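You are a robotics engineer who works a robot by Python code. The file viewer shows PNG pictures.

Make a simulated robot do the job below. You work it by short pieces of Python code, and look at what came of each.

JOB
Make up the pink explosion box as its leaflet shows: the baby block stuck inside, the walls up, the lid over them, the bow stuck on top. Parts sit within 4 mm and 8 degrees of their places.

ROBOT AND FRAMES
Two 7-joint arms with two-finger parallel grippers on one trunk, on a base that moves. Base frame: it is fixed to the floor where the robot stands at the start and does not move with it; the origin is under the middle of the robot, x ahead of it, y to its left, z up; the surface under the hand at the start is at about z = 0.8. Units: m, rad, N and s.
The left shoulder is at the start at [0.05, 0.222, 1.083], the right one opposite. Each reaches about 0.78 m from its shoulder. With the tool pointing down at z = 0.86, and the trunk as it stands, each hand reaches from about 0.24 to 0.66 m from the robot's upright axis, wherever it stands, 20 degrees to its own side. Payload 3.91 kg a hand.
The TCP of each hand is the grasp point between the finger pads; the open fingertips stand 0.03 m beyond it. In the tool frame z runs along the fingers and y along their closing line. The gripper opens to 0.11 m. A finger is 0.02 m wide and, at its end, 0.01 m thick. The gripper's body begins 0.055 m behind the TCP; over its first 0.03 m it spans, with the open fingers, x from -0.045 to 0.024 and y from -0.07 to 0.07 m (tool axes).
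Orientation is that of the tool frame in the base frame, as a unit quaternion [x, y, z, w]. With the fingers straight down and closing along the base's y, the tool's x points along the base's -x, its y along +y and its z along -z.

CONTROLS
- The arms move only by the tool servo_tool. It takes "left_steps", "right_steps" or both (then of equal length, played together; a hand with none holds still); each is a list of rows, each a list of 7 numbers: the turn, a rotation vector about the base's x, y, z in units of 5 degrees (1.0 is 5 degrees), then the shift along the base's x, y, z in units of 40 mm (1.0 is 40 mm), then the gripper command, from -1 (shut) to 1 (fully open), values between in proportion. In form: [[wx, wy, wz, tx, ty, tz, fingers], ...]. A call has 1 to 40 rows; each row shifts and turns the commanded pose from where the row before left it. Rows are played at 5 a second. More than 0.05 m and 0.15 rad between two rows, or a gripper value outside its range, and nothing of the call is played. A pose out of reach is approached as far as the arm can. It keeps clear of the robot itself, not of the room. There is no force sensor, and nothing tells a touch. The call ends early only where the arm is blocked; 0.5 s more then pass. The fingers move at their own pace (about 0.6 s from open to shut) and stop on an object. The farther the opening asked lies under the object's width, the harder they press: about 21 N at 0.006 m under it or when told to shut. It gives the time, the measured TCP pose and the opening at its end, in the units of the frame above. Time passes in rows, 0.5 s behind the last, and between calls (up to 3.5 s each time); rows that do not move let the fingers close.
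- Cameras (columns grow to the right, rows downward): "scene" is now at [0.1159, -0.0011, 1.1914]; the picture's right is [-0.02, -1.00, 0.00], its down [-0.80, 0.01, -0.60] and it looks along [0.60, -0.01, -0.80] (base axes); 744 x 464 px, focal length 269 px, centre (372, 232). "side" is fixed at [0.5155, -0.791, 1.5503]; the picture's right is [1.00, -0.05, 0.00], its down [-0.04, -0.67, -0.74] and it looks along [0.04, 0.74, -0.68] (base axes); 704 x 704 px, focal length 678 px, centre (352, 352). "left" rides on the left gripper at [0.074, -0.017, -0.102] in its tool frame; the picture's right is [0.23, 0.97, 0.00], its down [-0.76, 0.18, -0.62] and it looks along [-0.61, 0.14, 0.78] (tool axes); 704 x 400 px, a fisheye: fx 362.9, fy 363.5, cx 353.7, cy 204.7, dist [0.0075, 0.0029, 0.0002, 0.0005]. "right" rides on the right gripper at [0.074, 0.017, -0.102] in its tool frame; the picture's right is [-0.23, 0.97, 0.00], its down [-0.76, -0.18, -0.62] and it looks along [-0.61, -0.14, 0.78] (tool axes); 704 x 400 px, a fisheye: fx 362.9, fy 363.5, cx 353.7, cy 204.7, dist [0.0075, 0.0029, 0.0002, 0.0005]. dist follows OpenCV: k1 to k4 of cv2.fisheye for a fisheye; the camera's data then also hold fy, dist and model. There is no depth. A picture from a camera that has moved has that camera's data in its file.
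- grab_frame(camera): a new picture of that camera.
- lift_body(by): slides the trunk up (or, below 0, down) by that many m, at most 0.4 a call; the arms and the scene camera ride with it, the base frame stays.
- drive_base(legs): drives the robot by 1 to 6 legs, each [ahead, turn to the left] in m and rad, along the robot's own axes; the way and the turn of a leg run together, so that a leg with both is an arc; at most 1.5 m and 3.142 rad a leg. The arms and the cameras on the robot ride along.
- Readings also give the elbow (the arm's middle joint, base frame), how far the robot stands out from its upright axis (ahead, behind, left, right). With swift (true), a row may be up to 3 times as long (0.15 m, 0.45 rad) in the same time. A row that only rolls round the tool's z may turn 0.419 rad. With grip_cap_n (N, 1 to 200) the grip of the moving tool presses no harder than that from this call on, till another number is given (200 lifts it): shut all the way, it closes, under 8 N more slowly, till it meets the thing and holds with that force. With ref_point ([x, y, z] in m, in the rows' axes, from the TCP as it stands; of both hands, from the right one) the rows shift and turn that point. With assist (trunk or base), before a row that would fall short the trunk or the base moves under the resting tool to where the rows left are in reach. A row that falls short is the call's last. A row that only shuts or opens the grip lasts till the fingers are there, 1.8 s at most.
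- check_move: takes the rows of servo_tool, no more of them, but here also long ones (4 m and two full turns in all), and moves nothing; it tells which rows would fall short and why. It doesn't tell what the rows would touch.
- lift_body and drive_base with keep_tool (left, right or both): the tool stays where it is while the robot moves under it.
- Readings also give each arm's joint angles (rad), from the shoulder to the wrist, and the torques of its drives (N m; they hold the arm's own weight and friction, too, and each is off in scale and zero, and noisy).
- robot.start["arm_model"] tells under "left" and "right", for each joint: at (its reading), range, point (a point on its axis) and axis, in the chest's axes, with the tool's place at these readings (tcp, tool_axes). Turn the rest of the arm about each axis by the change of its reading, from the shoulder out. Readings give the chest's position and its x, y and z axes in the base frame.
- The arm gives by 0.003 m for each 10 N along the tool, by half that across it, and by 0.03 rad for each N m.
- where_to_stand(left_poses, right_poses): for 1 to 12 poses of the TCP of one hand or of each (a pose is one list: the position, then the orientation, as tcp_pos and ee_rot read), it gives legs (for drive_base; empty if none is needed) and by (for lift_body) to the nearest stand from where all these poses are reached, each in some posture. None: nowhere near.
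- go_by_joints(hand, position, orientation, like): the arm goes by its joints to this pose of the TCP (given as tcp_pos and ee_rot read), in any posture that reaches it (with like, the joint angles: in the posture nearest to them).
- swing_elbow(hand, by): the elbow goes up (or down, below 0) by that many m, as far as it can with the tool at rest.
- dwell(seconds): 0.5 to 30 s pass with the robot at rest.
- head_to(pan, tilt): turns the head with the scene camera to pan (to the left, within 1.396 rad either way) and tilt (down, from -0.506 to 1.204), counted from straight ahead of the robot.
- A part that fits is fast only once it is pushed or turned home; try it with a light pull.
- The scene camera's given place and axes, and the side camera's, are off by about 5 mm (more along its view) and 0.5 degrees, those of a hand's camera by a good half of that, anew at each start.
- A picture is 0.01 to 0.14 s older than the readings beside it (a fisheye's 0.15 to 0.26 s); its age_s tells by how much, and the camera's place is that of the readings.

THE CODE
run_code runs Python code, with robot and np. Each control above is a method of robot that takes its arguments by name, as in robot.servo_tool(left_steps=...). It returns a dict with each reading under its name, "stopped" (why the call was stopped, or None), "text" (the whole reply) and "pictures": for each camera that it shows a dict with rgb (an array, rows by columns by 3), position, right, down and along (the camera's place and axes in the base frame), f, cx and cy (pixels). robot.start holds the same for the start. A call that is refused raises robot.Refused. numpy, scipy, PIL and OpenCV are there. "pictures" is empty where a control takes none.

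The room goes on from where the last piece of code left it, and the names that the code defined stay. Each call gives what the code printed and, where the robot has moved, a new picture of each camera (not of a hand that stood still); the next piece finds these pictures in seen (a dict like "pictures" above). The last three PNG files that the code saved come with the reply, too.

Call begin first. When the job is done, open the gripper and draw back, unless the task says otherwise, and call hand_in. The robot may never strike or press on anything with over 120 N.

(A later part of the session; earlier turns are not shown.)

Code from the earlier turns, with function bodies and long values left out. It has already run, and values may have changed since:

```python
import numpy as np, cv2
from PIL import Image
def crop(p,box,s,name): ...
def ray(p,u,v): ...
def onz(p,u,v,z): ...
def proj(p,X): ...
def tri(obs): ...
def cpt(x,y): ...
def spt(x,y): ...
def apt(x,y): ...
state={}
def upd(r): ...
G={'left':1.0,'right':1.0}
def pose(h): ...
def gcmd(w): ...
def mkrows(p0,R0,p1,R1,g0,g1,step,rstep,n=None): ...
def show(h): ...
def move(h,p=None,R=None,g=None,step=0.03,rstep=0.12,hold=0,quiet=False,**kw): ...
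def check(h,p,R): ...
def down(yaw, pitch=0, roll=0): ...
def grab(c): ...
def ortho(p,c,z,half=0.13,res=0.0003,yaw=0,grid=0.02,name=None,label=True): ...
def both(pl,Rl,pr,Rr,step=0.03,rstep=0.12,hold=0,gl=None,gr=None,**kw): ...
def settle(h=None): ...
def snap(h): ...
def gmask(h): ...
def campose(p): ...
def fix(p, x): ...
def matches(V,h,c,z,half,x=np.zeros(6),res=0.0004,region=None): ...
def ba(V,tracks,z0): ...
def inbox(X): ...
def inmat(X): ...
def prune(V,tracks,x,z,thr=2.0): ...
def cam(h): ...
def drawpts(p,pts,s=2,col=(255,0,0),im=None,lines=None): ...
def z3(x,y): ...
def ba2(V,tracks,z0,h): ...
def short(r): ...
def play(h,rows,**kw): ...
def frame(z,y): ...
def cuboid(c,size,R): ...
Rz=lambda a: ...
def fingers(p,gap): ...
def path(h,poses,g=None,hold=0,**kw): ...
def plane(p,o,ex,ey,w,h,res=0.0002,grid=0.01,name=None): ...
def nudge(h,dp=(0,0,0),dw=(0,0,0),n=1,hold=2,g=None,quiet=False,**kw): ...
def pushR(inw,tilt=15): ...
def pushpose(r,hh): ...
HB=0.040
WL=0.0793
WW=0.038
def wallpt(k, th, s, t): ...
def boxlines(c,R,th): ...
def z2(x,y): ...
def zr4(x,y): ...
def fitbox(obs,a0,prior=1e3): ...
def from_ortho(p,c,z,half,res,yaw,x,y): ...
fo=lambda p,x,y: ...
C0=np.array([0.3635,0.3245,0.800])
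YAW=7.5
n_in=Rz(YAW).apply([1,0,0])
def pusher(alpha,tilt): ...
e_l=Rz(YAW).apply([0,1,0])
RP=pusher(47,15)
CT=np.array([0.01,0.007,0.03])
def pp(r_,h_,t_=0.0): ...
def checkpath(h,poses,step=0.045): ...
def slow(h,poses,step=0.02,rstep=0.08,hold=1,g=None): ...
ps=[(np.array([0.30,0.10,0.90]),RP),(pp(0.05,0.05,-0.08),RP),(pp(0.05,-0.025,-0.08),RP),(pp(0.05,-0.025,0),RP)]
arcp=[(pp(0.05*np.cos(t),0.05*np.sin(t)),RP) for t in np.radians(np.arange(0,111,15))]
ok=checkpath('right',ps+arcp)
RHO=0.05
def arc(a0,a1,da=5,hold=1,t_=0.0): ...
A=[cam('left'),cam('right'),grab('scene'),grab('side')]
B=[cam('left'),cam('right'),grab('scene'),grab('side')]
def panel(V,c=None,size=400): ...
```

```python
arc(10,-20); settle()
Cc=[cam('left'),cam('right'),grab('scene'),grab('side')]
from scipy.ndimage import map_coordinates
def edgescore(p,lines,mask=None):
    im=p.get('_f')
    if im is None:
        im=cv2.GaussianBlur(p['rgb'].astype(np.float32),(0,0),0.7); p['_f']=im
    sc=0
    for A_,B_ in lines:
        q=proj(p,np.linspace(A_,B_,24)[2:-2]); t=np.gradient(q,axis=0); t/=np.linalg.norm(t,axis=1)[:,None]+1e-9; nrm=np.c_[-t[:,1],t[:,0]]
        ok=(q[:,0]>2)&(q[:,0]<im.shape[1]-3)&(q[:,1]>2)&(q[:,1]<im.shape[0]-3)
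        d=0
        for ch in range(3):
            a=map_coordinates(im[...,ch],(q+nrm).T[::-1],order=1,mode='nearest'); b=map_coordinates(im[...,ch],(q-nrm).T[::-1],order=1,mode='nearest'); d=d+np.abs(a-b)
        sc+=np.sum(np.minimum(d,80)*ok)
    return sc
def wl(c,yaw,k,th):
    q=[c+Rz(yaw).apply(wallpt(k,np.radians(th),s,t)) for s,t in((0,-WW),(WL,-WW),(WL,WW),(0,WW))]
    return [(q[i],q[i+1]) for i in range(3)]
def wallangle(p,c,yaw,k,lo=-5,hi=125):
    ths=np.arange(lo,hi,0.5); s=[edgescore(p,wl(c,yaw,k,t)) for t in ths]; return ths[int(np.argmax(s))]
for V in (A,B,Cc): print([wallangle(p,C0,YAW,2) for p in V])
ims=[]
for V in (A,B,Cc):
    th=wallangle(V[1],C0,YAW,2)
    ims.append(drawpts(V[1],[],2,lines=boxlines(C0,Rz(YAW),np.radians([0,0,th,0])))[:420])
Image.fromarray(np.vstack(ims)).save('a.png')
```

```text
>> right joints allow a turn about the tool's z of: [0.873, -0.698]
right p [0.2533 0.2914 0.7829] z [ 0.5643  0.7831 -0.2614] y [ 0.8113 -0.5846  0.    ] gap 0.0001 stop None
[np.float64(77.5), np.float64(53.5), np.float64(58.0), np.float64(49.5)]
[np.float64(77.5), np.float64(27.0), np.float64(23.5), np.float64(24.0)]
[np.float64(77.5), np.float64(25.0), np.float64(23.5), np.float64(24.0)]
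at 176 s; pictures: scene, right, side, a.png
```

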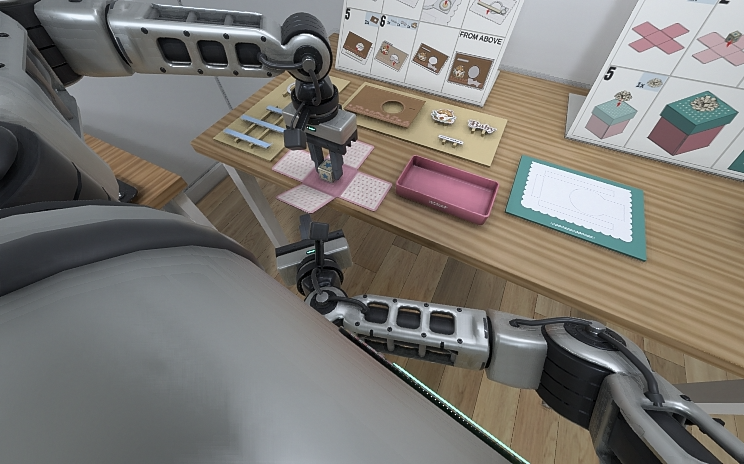

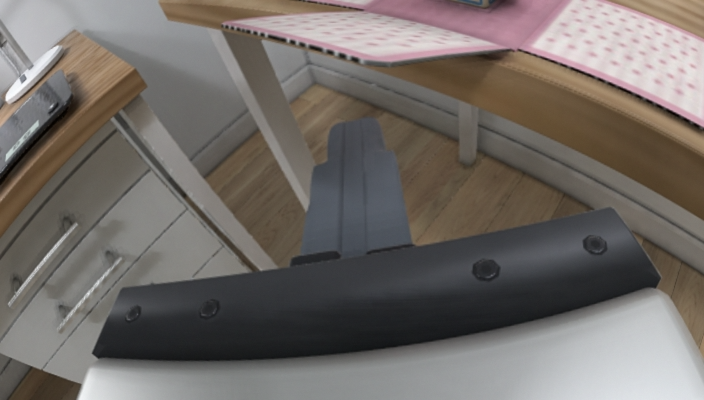

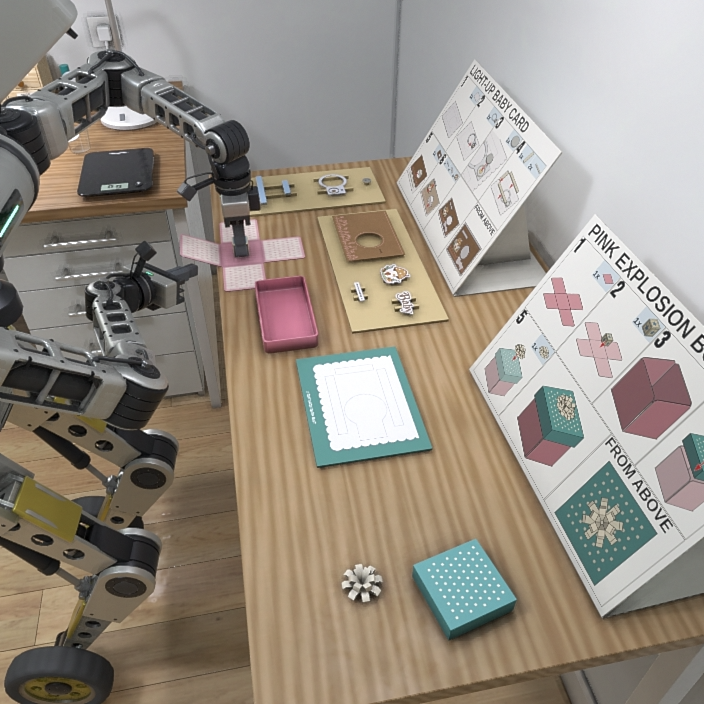

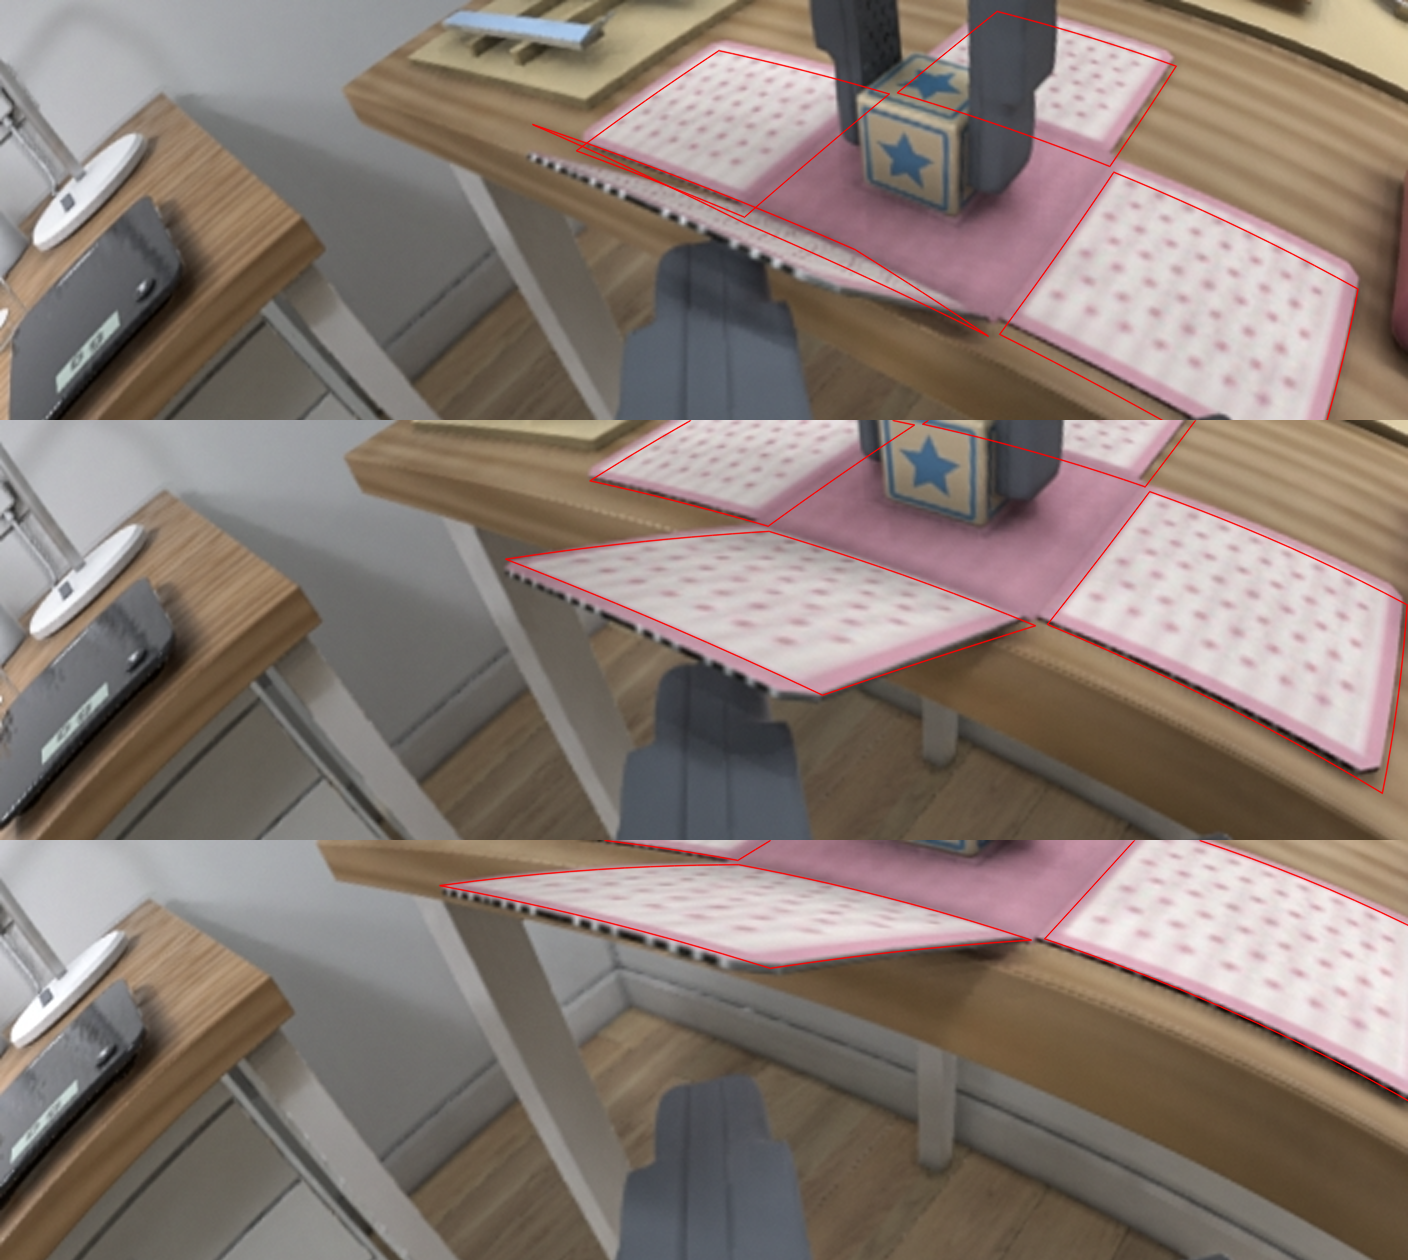

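```python
def views(): return [cam('left'),cam('right'),grab('scene'),grab('side')]
def angs(V,lo,hi): return [float(wallangle(p,C0,YAW,2,lo,hi)) for p in V]
arc(-20,90,da=6); A=views(); print('90:',angs(A,75,110),state['right_joint torques'])
arc(90,35); B=views(); print('rest',angs(B,35,90))
arc(35,105); Cc=views(); print('105:',angs(Cc,90,120),state['right_joint torques'])
arc(105,50); D=views(); print('rest',angs(D,50,100))
Image.fromarray(np.vstack([panel(V,size=330) for V in (A,B,Cc,D)])).save('a.png')
```

```text
>> right joints allow a turn about the tool's z of: [1.222, -1.745]
right p [0.2999 0.2969 0.8478] z [ 0.5579  0.7878 -0.2609] y [ 0.8162 -0.5777  0.0008] gap 0.0001 stop None
90: [91.0, 91.0, 93.0, 88.5] [9.15, -2.73, 6.3, 2.28, -1.05, 0.11, -0.14]
  >> right joints allow a turn about the tool's z of: [1.047, -1.571]
right p [0.2605 0.293  0.8253] z [ 0.5646  0.7849 -0.2553] y [ 0.8108 -0.5852 -0.0062] gap 0.0001 stop None
rest [77.5, 57.0, 55.5, 55.5]
  >> right joints allow a turn about the tool's z of: [1.222, -1.745]
right p [0.3122 0.2983 0.8472] z [ 0.5569  0.7883 -0.2614] y [ 0.817  -0.5766  0.0019] gap 0.0001 stop None
105: [103.5, 104.0, 116.0, 98.0] [9.52, -2.56, 6.5, 2.22, -1.03, 0.14, -0.12]
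  >> right joints allow a turn about the tool's z of: [1.047, -1.571]
right p [0.2666 0.295  0.8372] z [ 0.5676  0.7819 -0.2578] y [ 0.8096 -0.5869  0.0023] gap 0.0001 stop None
rest [77.5, 51.5, 67.0, 95.0]
at 189 s; pictures: scene, right, side, a.png
```

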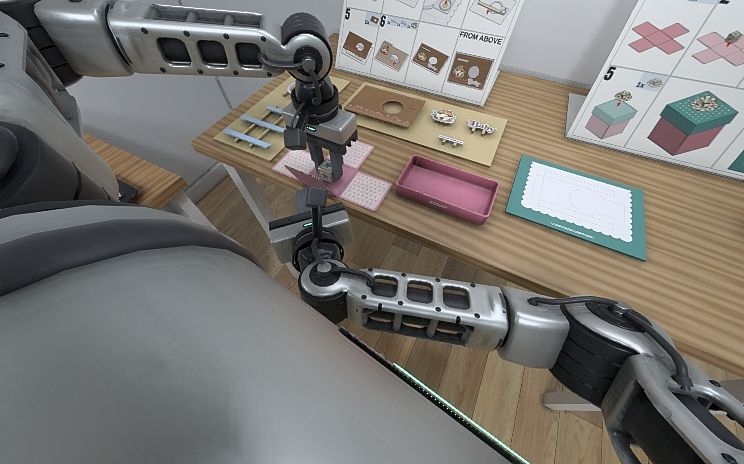

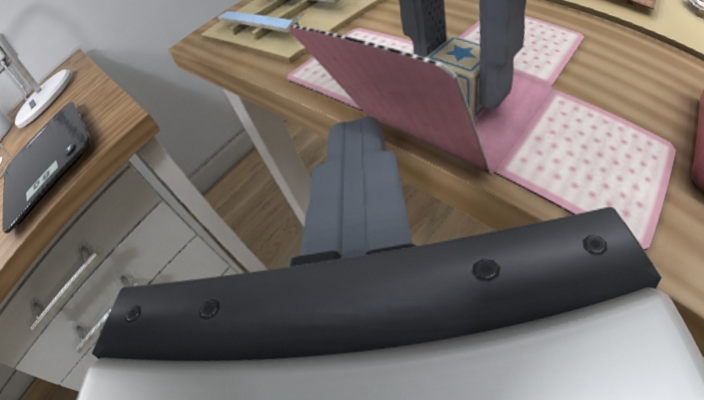

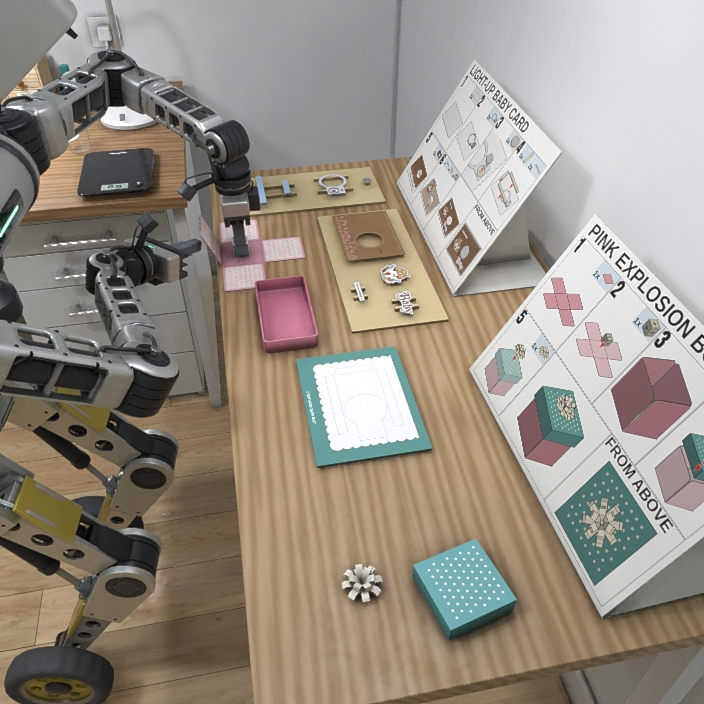

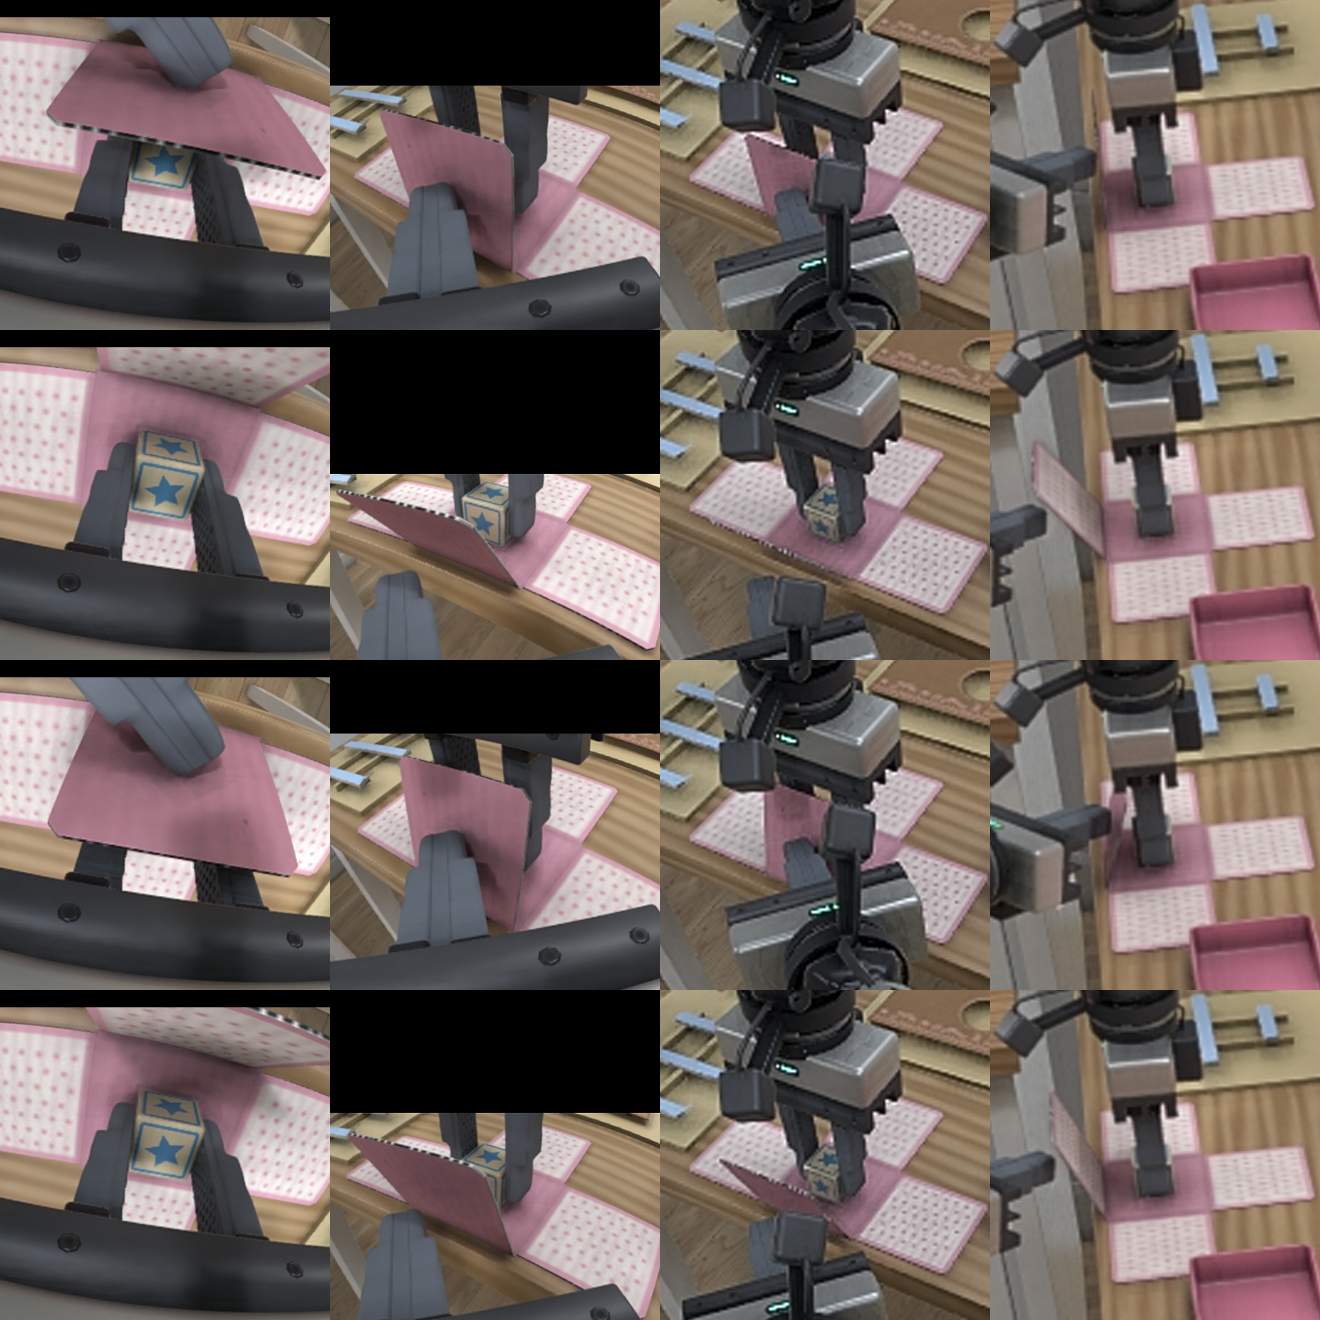

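```python
upd(robot.dwell(seconds=10)); E=views(); print('rest after 10 s',angs(E,60,76))
print('D',angs(D,60,76))
arc(50,105); upd(robot.dwell(seconds=20)); F=views(); print('105:',angs(F,98,110))
arc(105,50); H=views(); print('rest',angs(H,60,90))
ims=[]
for V in (D,E,H):
    ims.append(np.hstack([drawpts(V[0],[],2,lines=wl(C0,YAW,2,67))[:260,400:1300],drawpts(V[1],[],2,lines=wl(C0,YAW,2,67))[:260,500:1100]]))
Image.fromarray(np.vstack(ims)).save('a.png')
```

```text
rest after 10 s [68.0, 68.5, 67.0, 67.5]
D [68.0, 67.0, 67.0, 67.5]
  >> right joints allow a turn about the tool's z of: [1.222, -1.745]
right p [0.3128 0.2989 0.8464] z [ 0.5607  0.7881 -0.2542] y [ 0.8153 -0.5791  0.003 ] gap 0.0001 stop None
105: [108.5, 109.5, 108.5, 98.5]
  >> right joints allow a turn about the tool's z of: [1.047, -1.571]
right p [0.2695 0.2939 0.8352] z [ 0.5574  0.7874 -0.2633] y [ 0.8161 -0.5779 -0.0005] gap 0.0001 stop None
rest [86.5, 81.5, 87.0, 86.0]
at 224 s; pictures: scene, side, a.png
```

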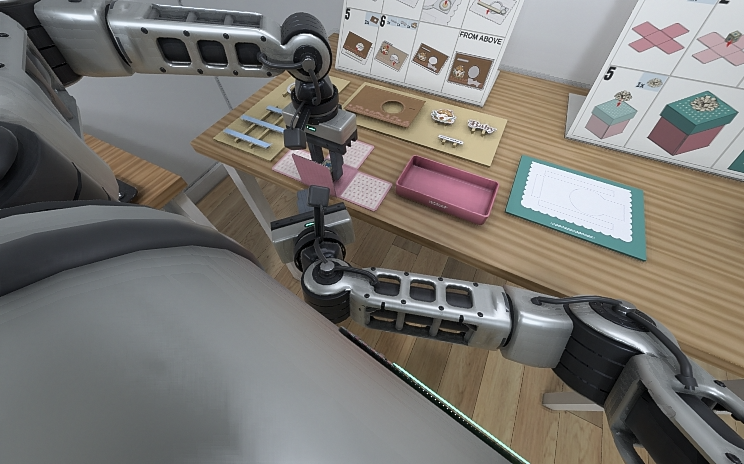

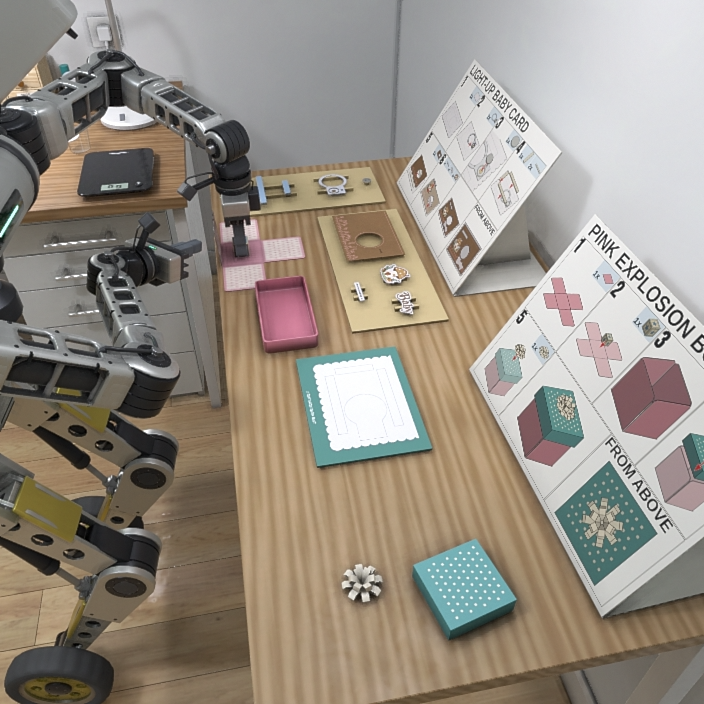

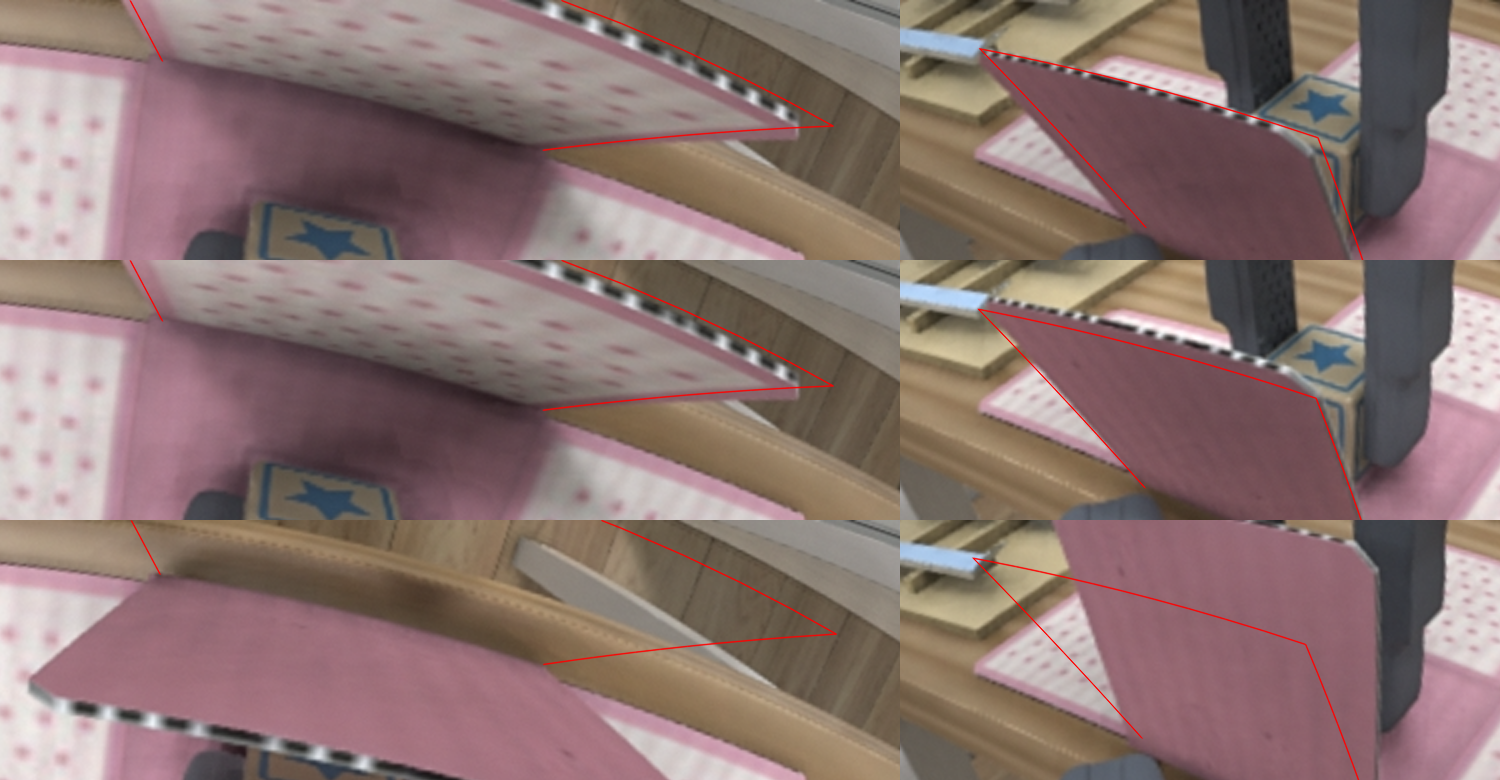

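```python
def profile(p,c,yaw,k,lo=78,hi=115,tmin=-0.03,tmax=0.03,s=WL):
    # picture of the wall's top edge, rows = angle
    ths=np.arange(lo,hi,0.1); ts=np.linspace(tmin,tmax,240)
    T_,S_=np.meshgrid(ts,np.radians(ths))
    X=np.stack([HB+s*np.cos(S_),T_,s*np.sin(S_)],-1).reshape(-1,3)
    uv=proj(p,c+Rz(yaw+90*k).apply(X)).reshape(len(ths),len(ts),2).astype(np.float32)
    im=cv2.remap(np.ascontiguousarray(p['rgb']),uv[...,0],uv[...,1],cv2.INTER_CUBIC)
    g=im.astype(float)[...,1]; g=g-cv2.GaussianBlur(g,(0,0),sigmaX=12,sigmaY=0.01)
    v=g.std(1); 
    i=int(np.argmax(cv2.GaussianBlur(v[:,None],(0,0),3)))
    w=np.clip(v[max(0,i-15):i+16]-0.4*v[i],0,None); th=(ths[max(0,i-15):i+16]*w).sum()/w.sum()
    for a in range(int(lo)+1,int(hi)):
        y=int((a-lo)/0.1); cv2.line(im,(0,y),(12 if a%5 else 25,y),(255,0,0),1)
        if a%5==0: cv2.putText(im,str(a),(28,y+4),0,0.4,(255,255,0))
    return th,im
def boxc():
    T,Q=pose('left'); return T+Q.apply([0,0,0.0392])
ims=[]
for V in (A,Cc,F,H):
    th,im=profile(V[0],C0,YAW,2); ims.append(im); print(round(th,2))
arc(50,105); upd(robot.dwell(seconds=4)); F2=cam('left')
arc(105,65); settle(); H2=cam('left')
for p in (F2,H2):
    th,im=profile(p,C0,YAW,2); ims.append(im); print(round(th,2))
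Image.fromarray(np.hstack(ims)).save('a.png')
Image.fromarray(drawpts(H2,[],2,lines=boxlines(C0,Rz(YAW),np.radians([0,0,th,0])))[:600]).save('b.png')
```

```text
107.4
104.36
110.58
86.36
  >> right joints allow a turn about the tool's z of: [1.222, -1.745]
right p [0.3106 0.2996 0.8463] z [ 0.5614  0.787  -0.2558] y [ 0.8138 -0.5812 -0.0024] gap 0.0001 stop None
  >> right joints allow a turn about the tool's z of: [1.047, -1.745]
right p [0.2799 0.2937 0.8422] z [ 0.5637  0.785  -0.2571] y [ 0.8119 -0.5838 -0.0026] gap 0.0001 stop None
108.91
86.33
at 233 s; pictures: scene, right, side, a.png, b.png
```

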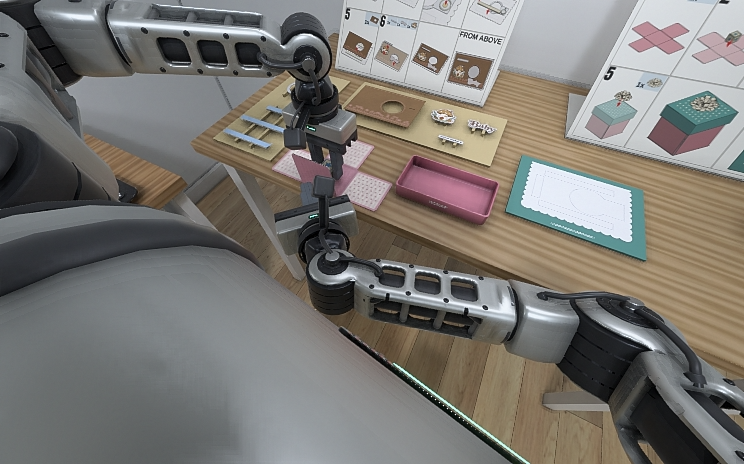

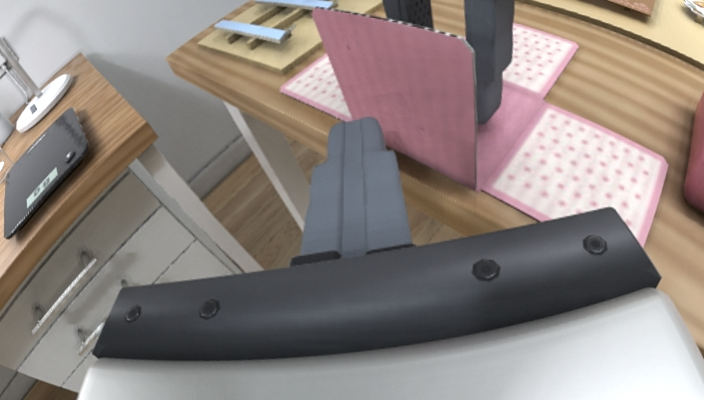

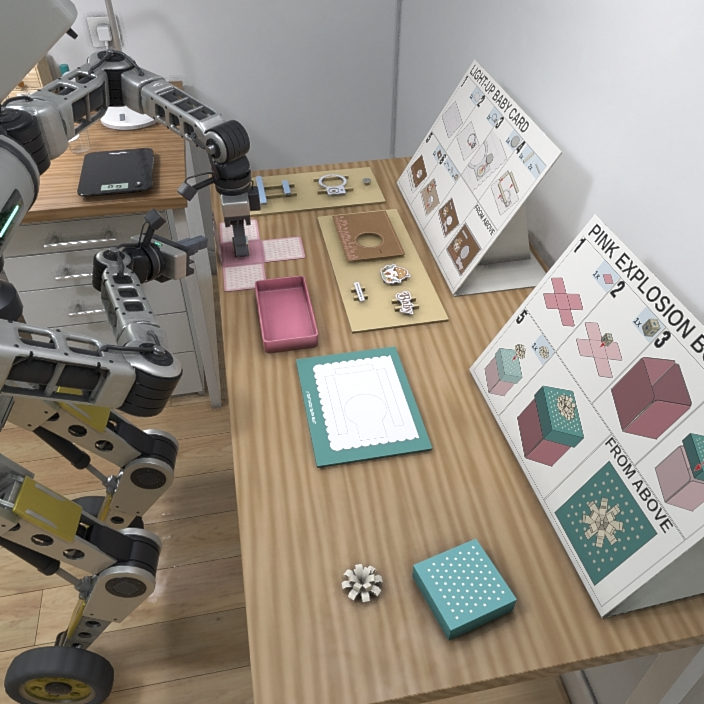

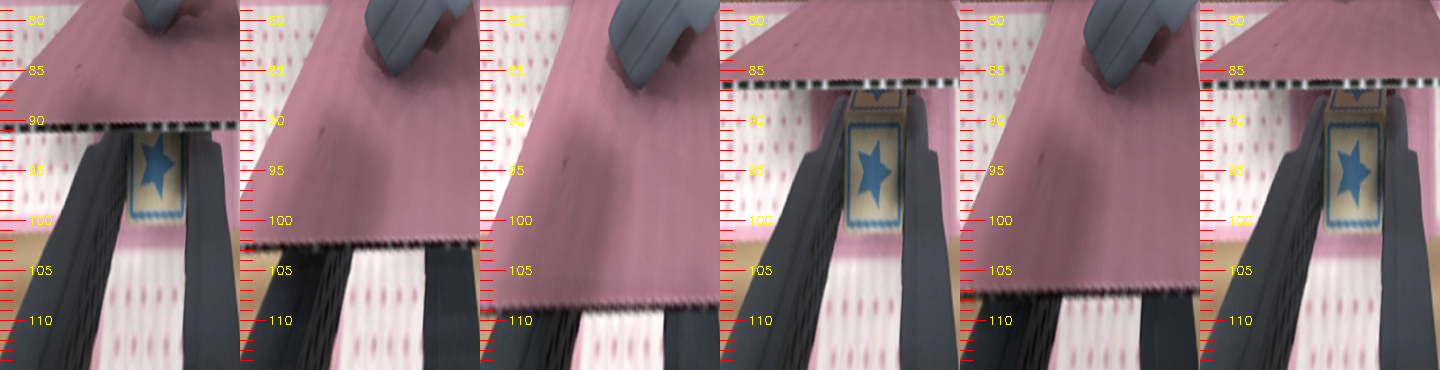

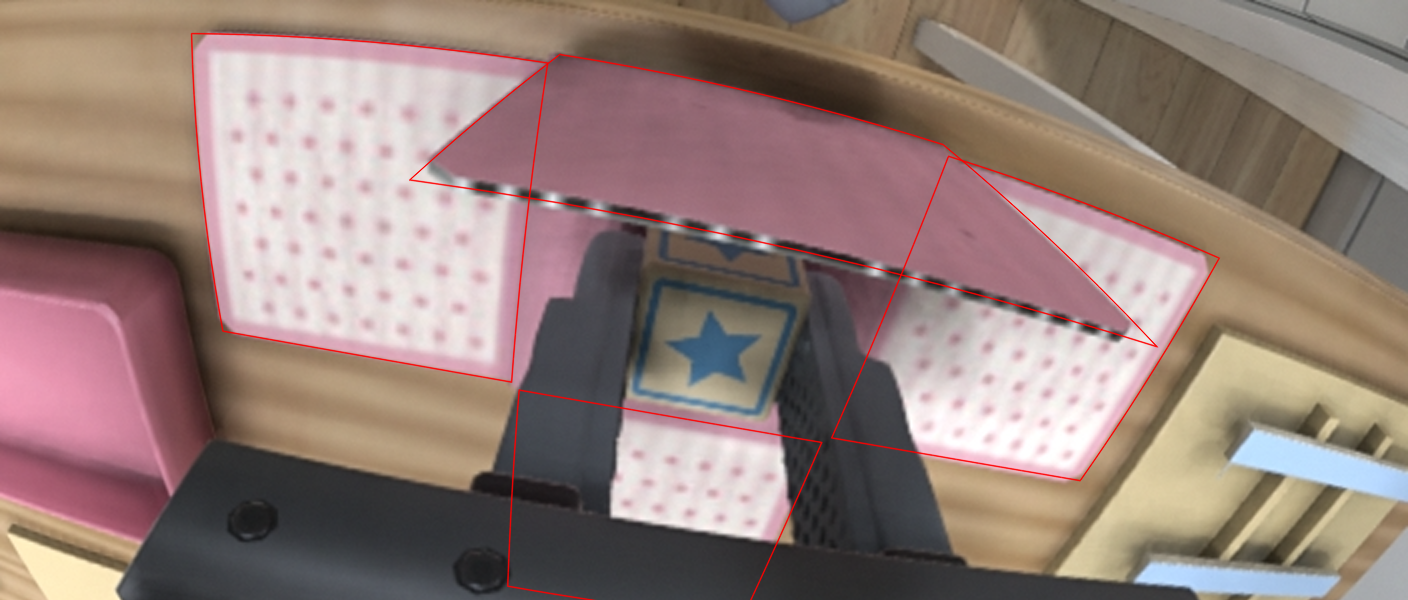

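```python
def profile(p,c,yaw,k,lo=78,hi=120,tmin=-0.03,tmax=0.03,s=WL):
    ths=np.arange(lo,hi,0.1); ts=np.linspace(tmin,tmax,240)
    T_,S_=np.meshgrid(ts,np.radians(ths))
    X=np.stack([HB+s*np.cos(S_),T_,s*np.sin(S_)],-1).reshape(-1,3)
    uv=proj(p,c+Rz(yaw+90*k).apply(X)).reshape(len(ths),len(ts),2).astype(np.float32)
    im=cv2.remap(np.ascontiguousarray(p['rgb']),uv[...,0],uv[...,1],cv2.INTER_CUBIC)
    f=im.astype(float); red=np.median((f[...,0]-f[...,1])/(f[...,0]+10),axis=1)
    # outer face is deep pink: find where it ends
    ref=np.median(red[:15]) if False else np.percentile(red,85)
    idx=np.where(red>0.5*ref)[0]
    i=0
    while i<len(red)-1 and red[i]<0.75*ref: i+=1
    while i<len(red)-1 and red[i]>0.5*ref: i+=1
    th=ths[i]+0.45
    for a in range(int(lo)+1,int(hi)):
        y=int((a-lo)/0.1); cv2.line(im,(0,y),(12 if a%5 else 25,y),(255,0,0),1)
        if a%5==0: cv2.putText(im,str(a),(28,y+4),0,0.4,(255,255,0))
    cv2.line(im,(215,int((th-lo)/0.1)),(240,int((th-lo)/0.1)),(0,255,0),1)
    return round(float(th),2),im
print([profile(p,C0,YAW,2)[0] for p in (A[0],Cc[0],F[0],H[0],F2,H2)])
nudge('left',(0,0,0.0045),n=2,hold=1); print(state['left_joint torques'])
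nudge('left',g=gcmd(0.037),hold=2)
nudge('left',n_in*0.007+[0,0,0.001],n=2,hold=2)
nudge('left',g=-1,hold=3)
nudge('left',(0,0,-0.005),n=3,hold=2); print(state['left_joint torques']); settle()
pb=cam('left')
Image.fromarray(drawpts(pb,[],2,lines=boxlines(C0,Rz(YAW),np.radians([0,0,86.3,0])))[:600]).save('b.png')
print(profile(pb,C0,YAW,2)[0])
```

```text
[79.15, 78.95, 79.05, 86.55, 79.75, 86.55]
left p [0.3631 0.3246 0.8406] z [-0.002  -0.0001 -1.    ] y [-0.1317  0.9913  0.0001] gap 0.029 stop None
[7.21, -0.23, 5.53, -1.32, 0.39, 0.02, 0.18]
left p [0.3632 0.3244 0.8408] z [-0.0041  0.0017 -1.    ] y [-0.1317  0.9913  0.0023] gap 0.0366 stop None
left p [0.371  0.3271 0.8409] z [-0.0041  0.0017 -1.    ] y [-0.1317  0.9913  0.0023] gap 0.0366 stop None
left p [0.371  0.327  0.8408] z [-0.0041  0.0017 -1.    ] y [-0.1317  0.9913  0.0023] gap 0.029 stop None
left p [0.371  0.327  0.8407] z [-0.0041  0.0017 -1.    ] y [-0.1317  0.9913  0.0023] gap 0.029 stop None
[5.29, -0.56, 3.8, -1.29, 0.05, -0.54, 0.15]
86.35
at 238 s; pictures: scene, left, side, b.png
```

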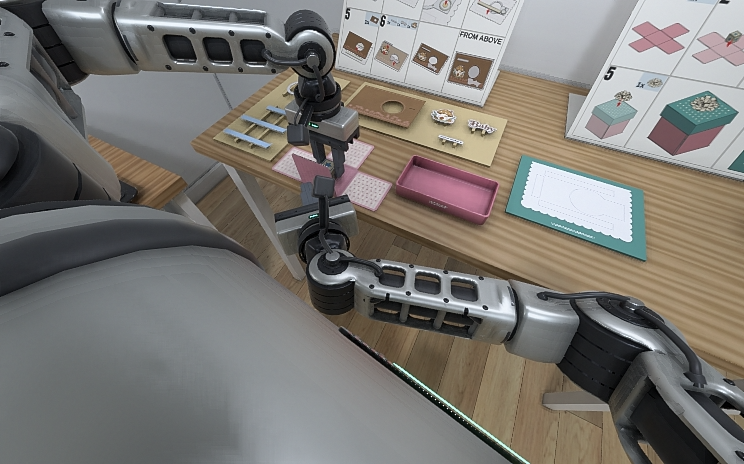

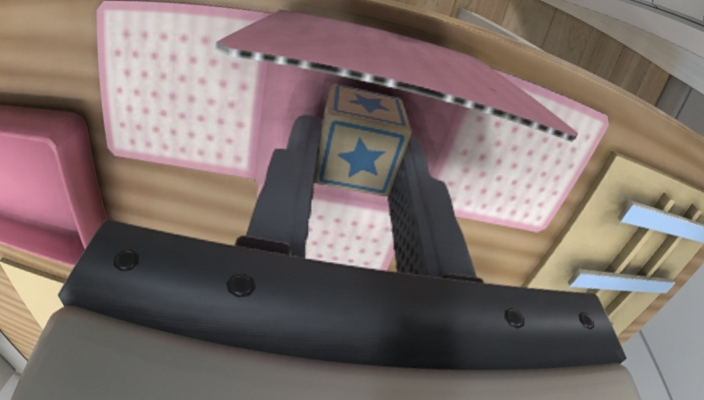

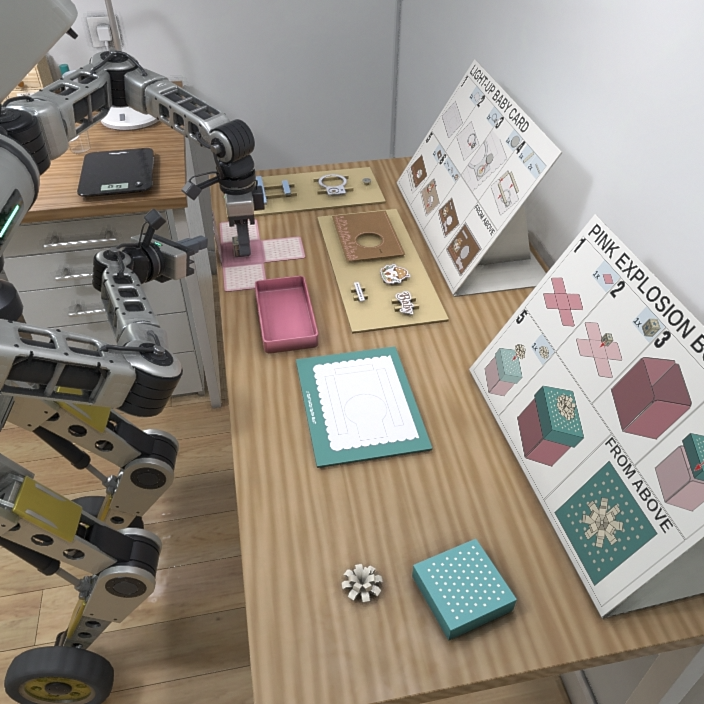

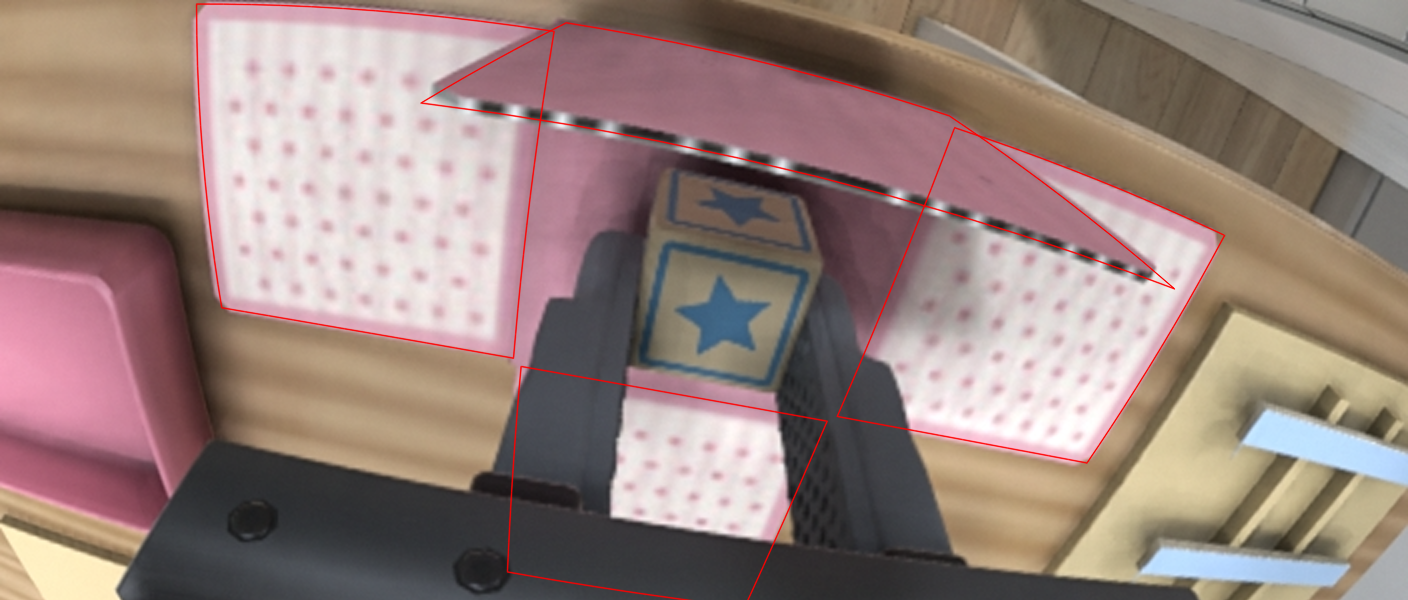

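```python
def profile(p,c,yaw,k,lo=76,hi=122,tmin=-0.03,tmax=0.03,s=WL):
    ths=np.arange(lo,hi,0.1); ts=np.linspace(tmin,tmax,240)
    T_,S_=np.meshgrid(ts,np.radians(ths))
    X=np.stack([HB+s*np.cos(S_),T_,s*np.sin(S_)],-1).reshape(-1,3)
    uv=proj(p,c+Rz(yaw+90*k).apply(X)).reshape(len(ths),len(ts),2).astype(np.float32)
    im=cv2.remap(np.ascontiguousarray(p['rgb']),uv[...,0],uv[...,1],cv2.INTER_CUBIC)
    f=im.astype(float); red=np.percentile((f[...,0]-f[...,1])/(f[...,0]+10),65,axis=1)
    i=0
    while i<len(red)-1 and red[i]<0.2: i+=1
    ref=np.median(red[i:i+20])
    while i<len(red)-1 and red[i]>0.5*ref: i+=1
    th=ths[i]+0.3
    for a in range(int(lo)+1,int(hi)):
        y=int((a-lo)/0.1); cv2.line(im,(0,y),(12 if a%5 else 25,y),(255,0,0),1)
        if a%5==0: cv2.putText(im,str(a),(28,y+4),0,0.4,(255,255,0))
    cv2.line(im,(215,int((th-lo)/0.1)),(240,int((th-lo)/0.1)),(0,255,0),1)
    return round(float(th),2),im
print([profile(p,C0,YAW,2)[0] for p in (A[0],Cc[0],F[0],H[0],F2,H2,pb)])
def overfold(target,a_from,hold=12,back=65):
    ims=[]
    arc(a_from,101,hold=3); settle()
    for it in range(4):
        th,im=profile(cam('left'),C0,YAW,2); print(' at',th,state['right_joint torques'][:5])
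        if not 98<th<120: print('odd reading'); ims.append(im); break
        e=target-th
        if e<0.5: break
        e=min(e,8)*(0.8 if e>3 else 1.0); t=np.radians(th-3)
        nudge('right',(n_in*np.sin(t)+np.array([0,0,np.cos(t)]))*RHO*np.radians(e),n=2,hold=2,quiet=True); settle()
    upd(robot.dwell(seconds=hold))
    th,im=profile(cam('left'),C0,YAW,2); ims.append(im); print('held',th)
    arc(108,back,hold=2); settle()
    p=cam('left'); rest,im=profile(p,C0,YAW,2); ims.append(im); print('rest',rest)
    return th,rest,ims,p
th,rest,ims,p=overfold(111.5,65)
Image.fromarray(np.hstack(ims)).save('a.png')
```

```text
[90.9, 79.0, 79.1, 86.4, 79.8, 86.4, 86.2]
  >> right joints allow a turn about the tool's z of: [1.222, -1.745]
right p [0.3097 0.3004 0.8501] z [ 0.5626  0.7833 -0.2645] y [ 0.8127 -0.5827  0.0029] gap 0.0001 stop None
 at 102.7 [8.4, -3.43, 5.93, 2.26, -1.0]
 at 82.5 [8.81, -3.4, 6.29, 2.21, -1.04]
odd reading
held 82.5
  >> right joints allow a turn about the tool's z of: [1.047, -1.745]
right p [0.2797 0.2951 0.8418] z [ 0.5619  0.7874 -0.2534] y [ 0.8139 -0.5811 -0.0011] gap 0.0001 stop None
rest 87.0
at 257 s; pictures: scene, side, a.png
```

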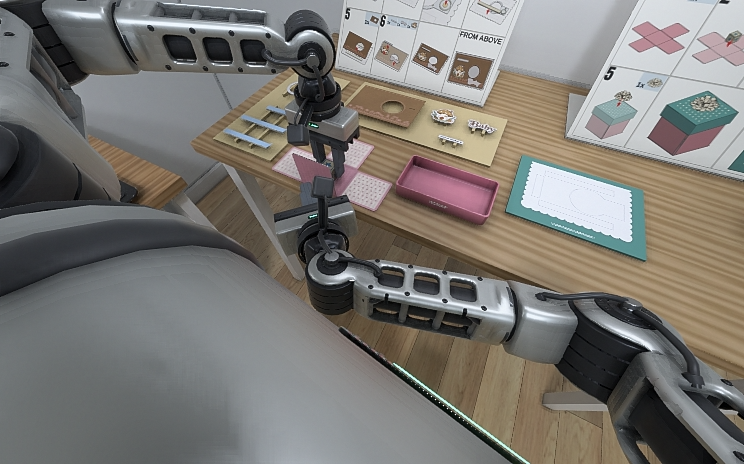

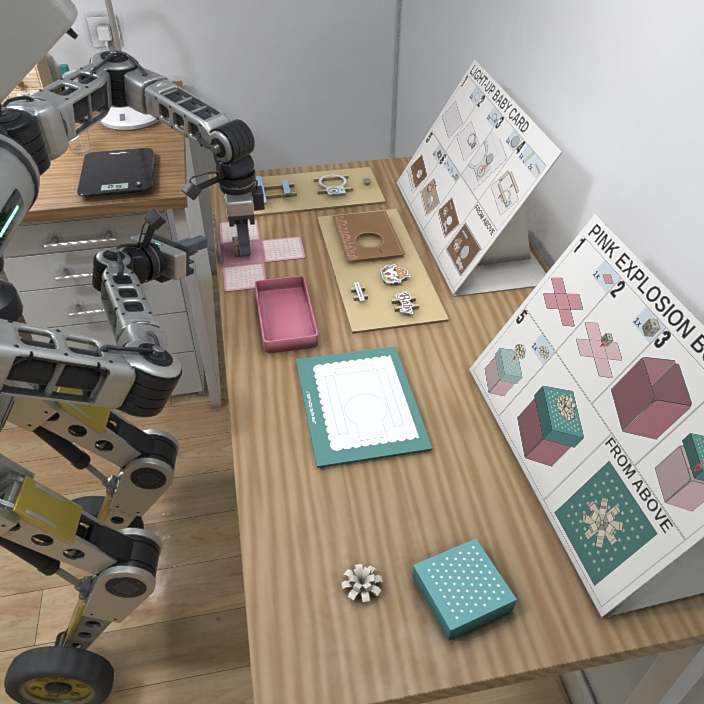

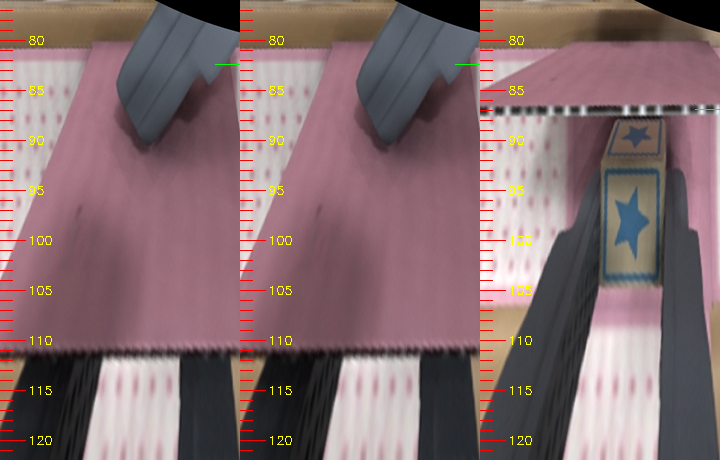

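```python
def profile(p,c,yaw,k,lo=76,hi=124,tmin=-0.03,tmax=0.03,s=WL,pushed=False):
    ths=np.arange(lo,hi,0.1); ts=np.linspace(tmin,tmax,240)
    T_,S_=np.meshgrid(ts,np.radians(ths))
    X=np.stack([HB+s*np.cos(S_),T_,s*np.sin(S_)],-1).reshape(-1,3)
    uv=proj(p,c+Rz(yaw+90*k).apply(X)).reshape(len(ths),len(ts),2).astype(np.float32)
    im=cv2.remap(np.ascontiguousarray(p['rgb']),uv[...,0],uv[...,1],cv2.INTER_CUBIC)
    f=im.astype(float); red=np.percentile((f[...,0]-f[...,1])/(f[...,0]+10),65,axis=1)
    i=int((95-lo)/0.1) if pushed else 0
    while i<len(red)-1 and red[i]<0.2: i+=1
    ref=np.median(red[i:i+20])
    while i<len(red)-1 and red[i]>0.5*ref: i+=1
    th=ths[i]+0.3
    for a in range(int(lo)+1,int(hi)):
        y=int((a-lo)/0.1); cv2.line(im,(0,y),(12 if a%5 else 25,y),(255,0,0),1)
        if a%5==0: cv2.putText(im,str(a),(28,y+4),0,0.4,(255,255,0))
    cv2.line(im,(215,int((th-lo)/0.1)),(240,int((th-lo)/0.1)),(0,255,0),1)
    return round(float(th),2),im
def overfold(target,a_from,hold=12,back=65):
    ims=[]
    arc(a_from,101,hold=3); settle()
    for it in range(5):
        th,im=profile(cam('left'),C0,YAW,2,pushed=True); print(' at',th,state['right_joint torques'][:5])
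        if not 98<th<122: print('odd reading'); ims.append(im); break
        e=target-th
        if e<0.6: break
        e=min(e,10)*(0.75 if e>3 else 0.9); t=np.radians(th-3)
        nudge('right',(n_in*np.sin(t)+np.array([0,0,np.cos(t)]))*RHO*np.radians(e),n=2,hold=2,quiet=True); settle()
    upd(robot.dwell(seconds=hold))
    th,im=profile(cam('left'),C0,YAW,2,pushed=True); ims.append(im); print('held',th); show('left')
    arc(108,back,hold=2); settle()
    p=cam('left'); rest,im=profile(p,C0,YAW,2); ims.append(im); print('rest',rest)
    return th,rest,ims,p
th,rest,ims,p=overfold(114.7,65,hold=30)
Image.fromarray(np.hstack(ims)).save('a.png')
```

```text
>> right joints allow a turn about the tool's z of: [1.222, -1.745]
right p [0.309  0.2978 0.8463] z [ 0.5642  0.7854 -0.2546] y [ 0.812  -0.5837 -0.0013] gap 0.0001 stop None
 at 103.4 [8.38, -3.26, 6.05, 2.17, -0.95]
 at 115.6 [8.75, -2.5, 5.99, 2.15, -0.98]
held 115.7
left p [0.3711 0.3269 0.8406] z [-0.0021  0.0019 -1.    ] y [-0.1317  0.9913  0.0021] gap 0.029 stop None
  >> right joints allow a turn about the tool's z of: [1.047, -1.571]
right p [0.2795 0.2963 0.843 ] z [ 0.5626  0.7833 -0.2645] y [ 0.8127 -0.5827  0.0029] gap 0.0001 stop None
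rest 90.4
at 294 s; pictures: scene, side, a.png
```

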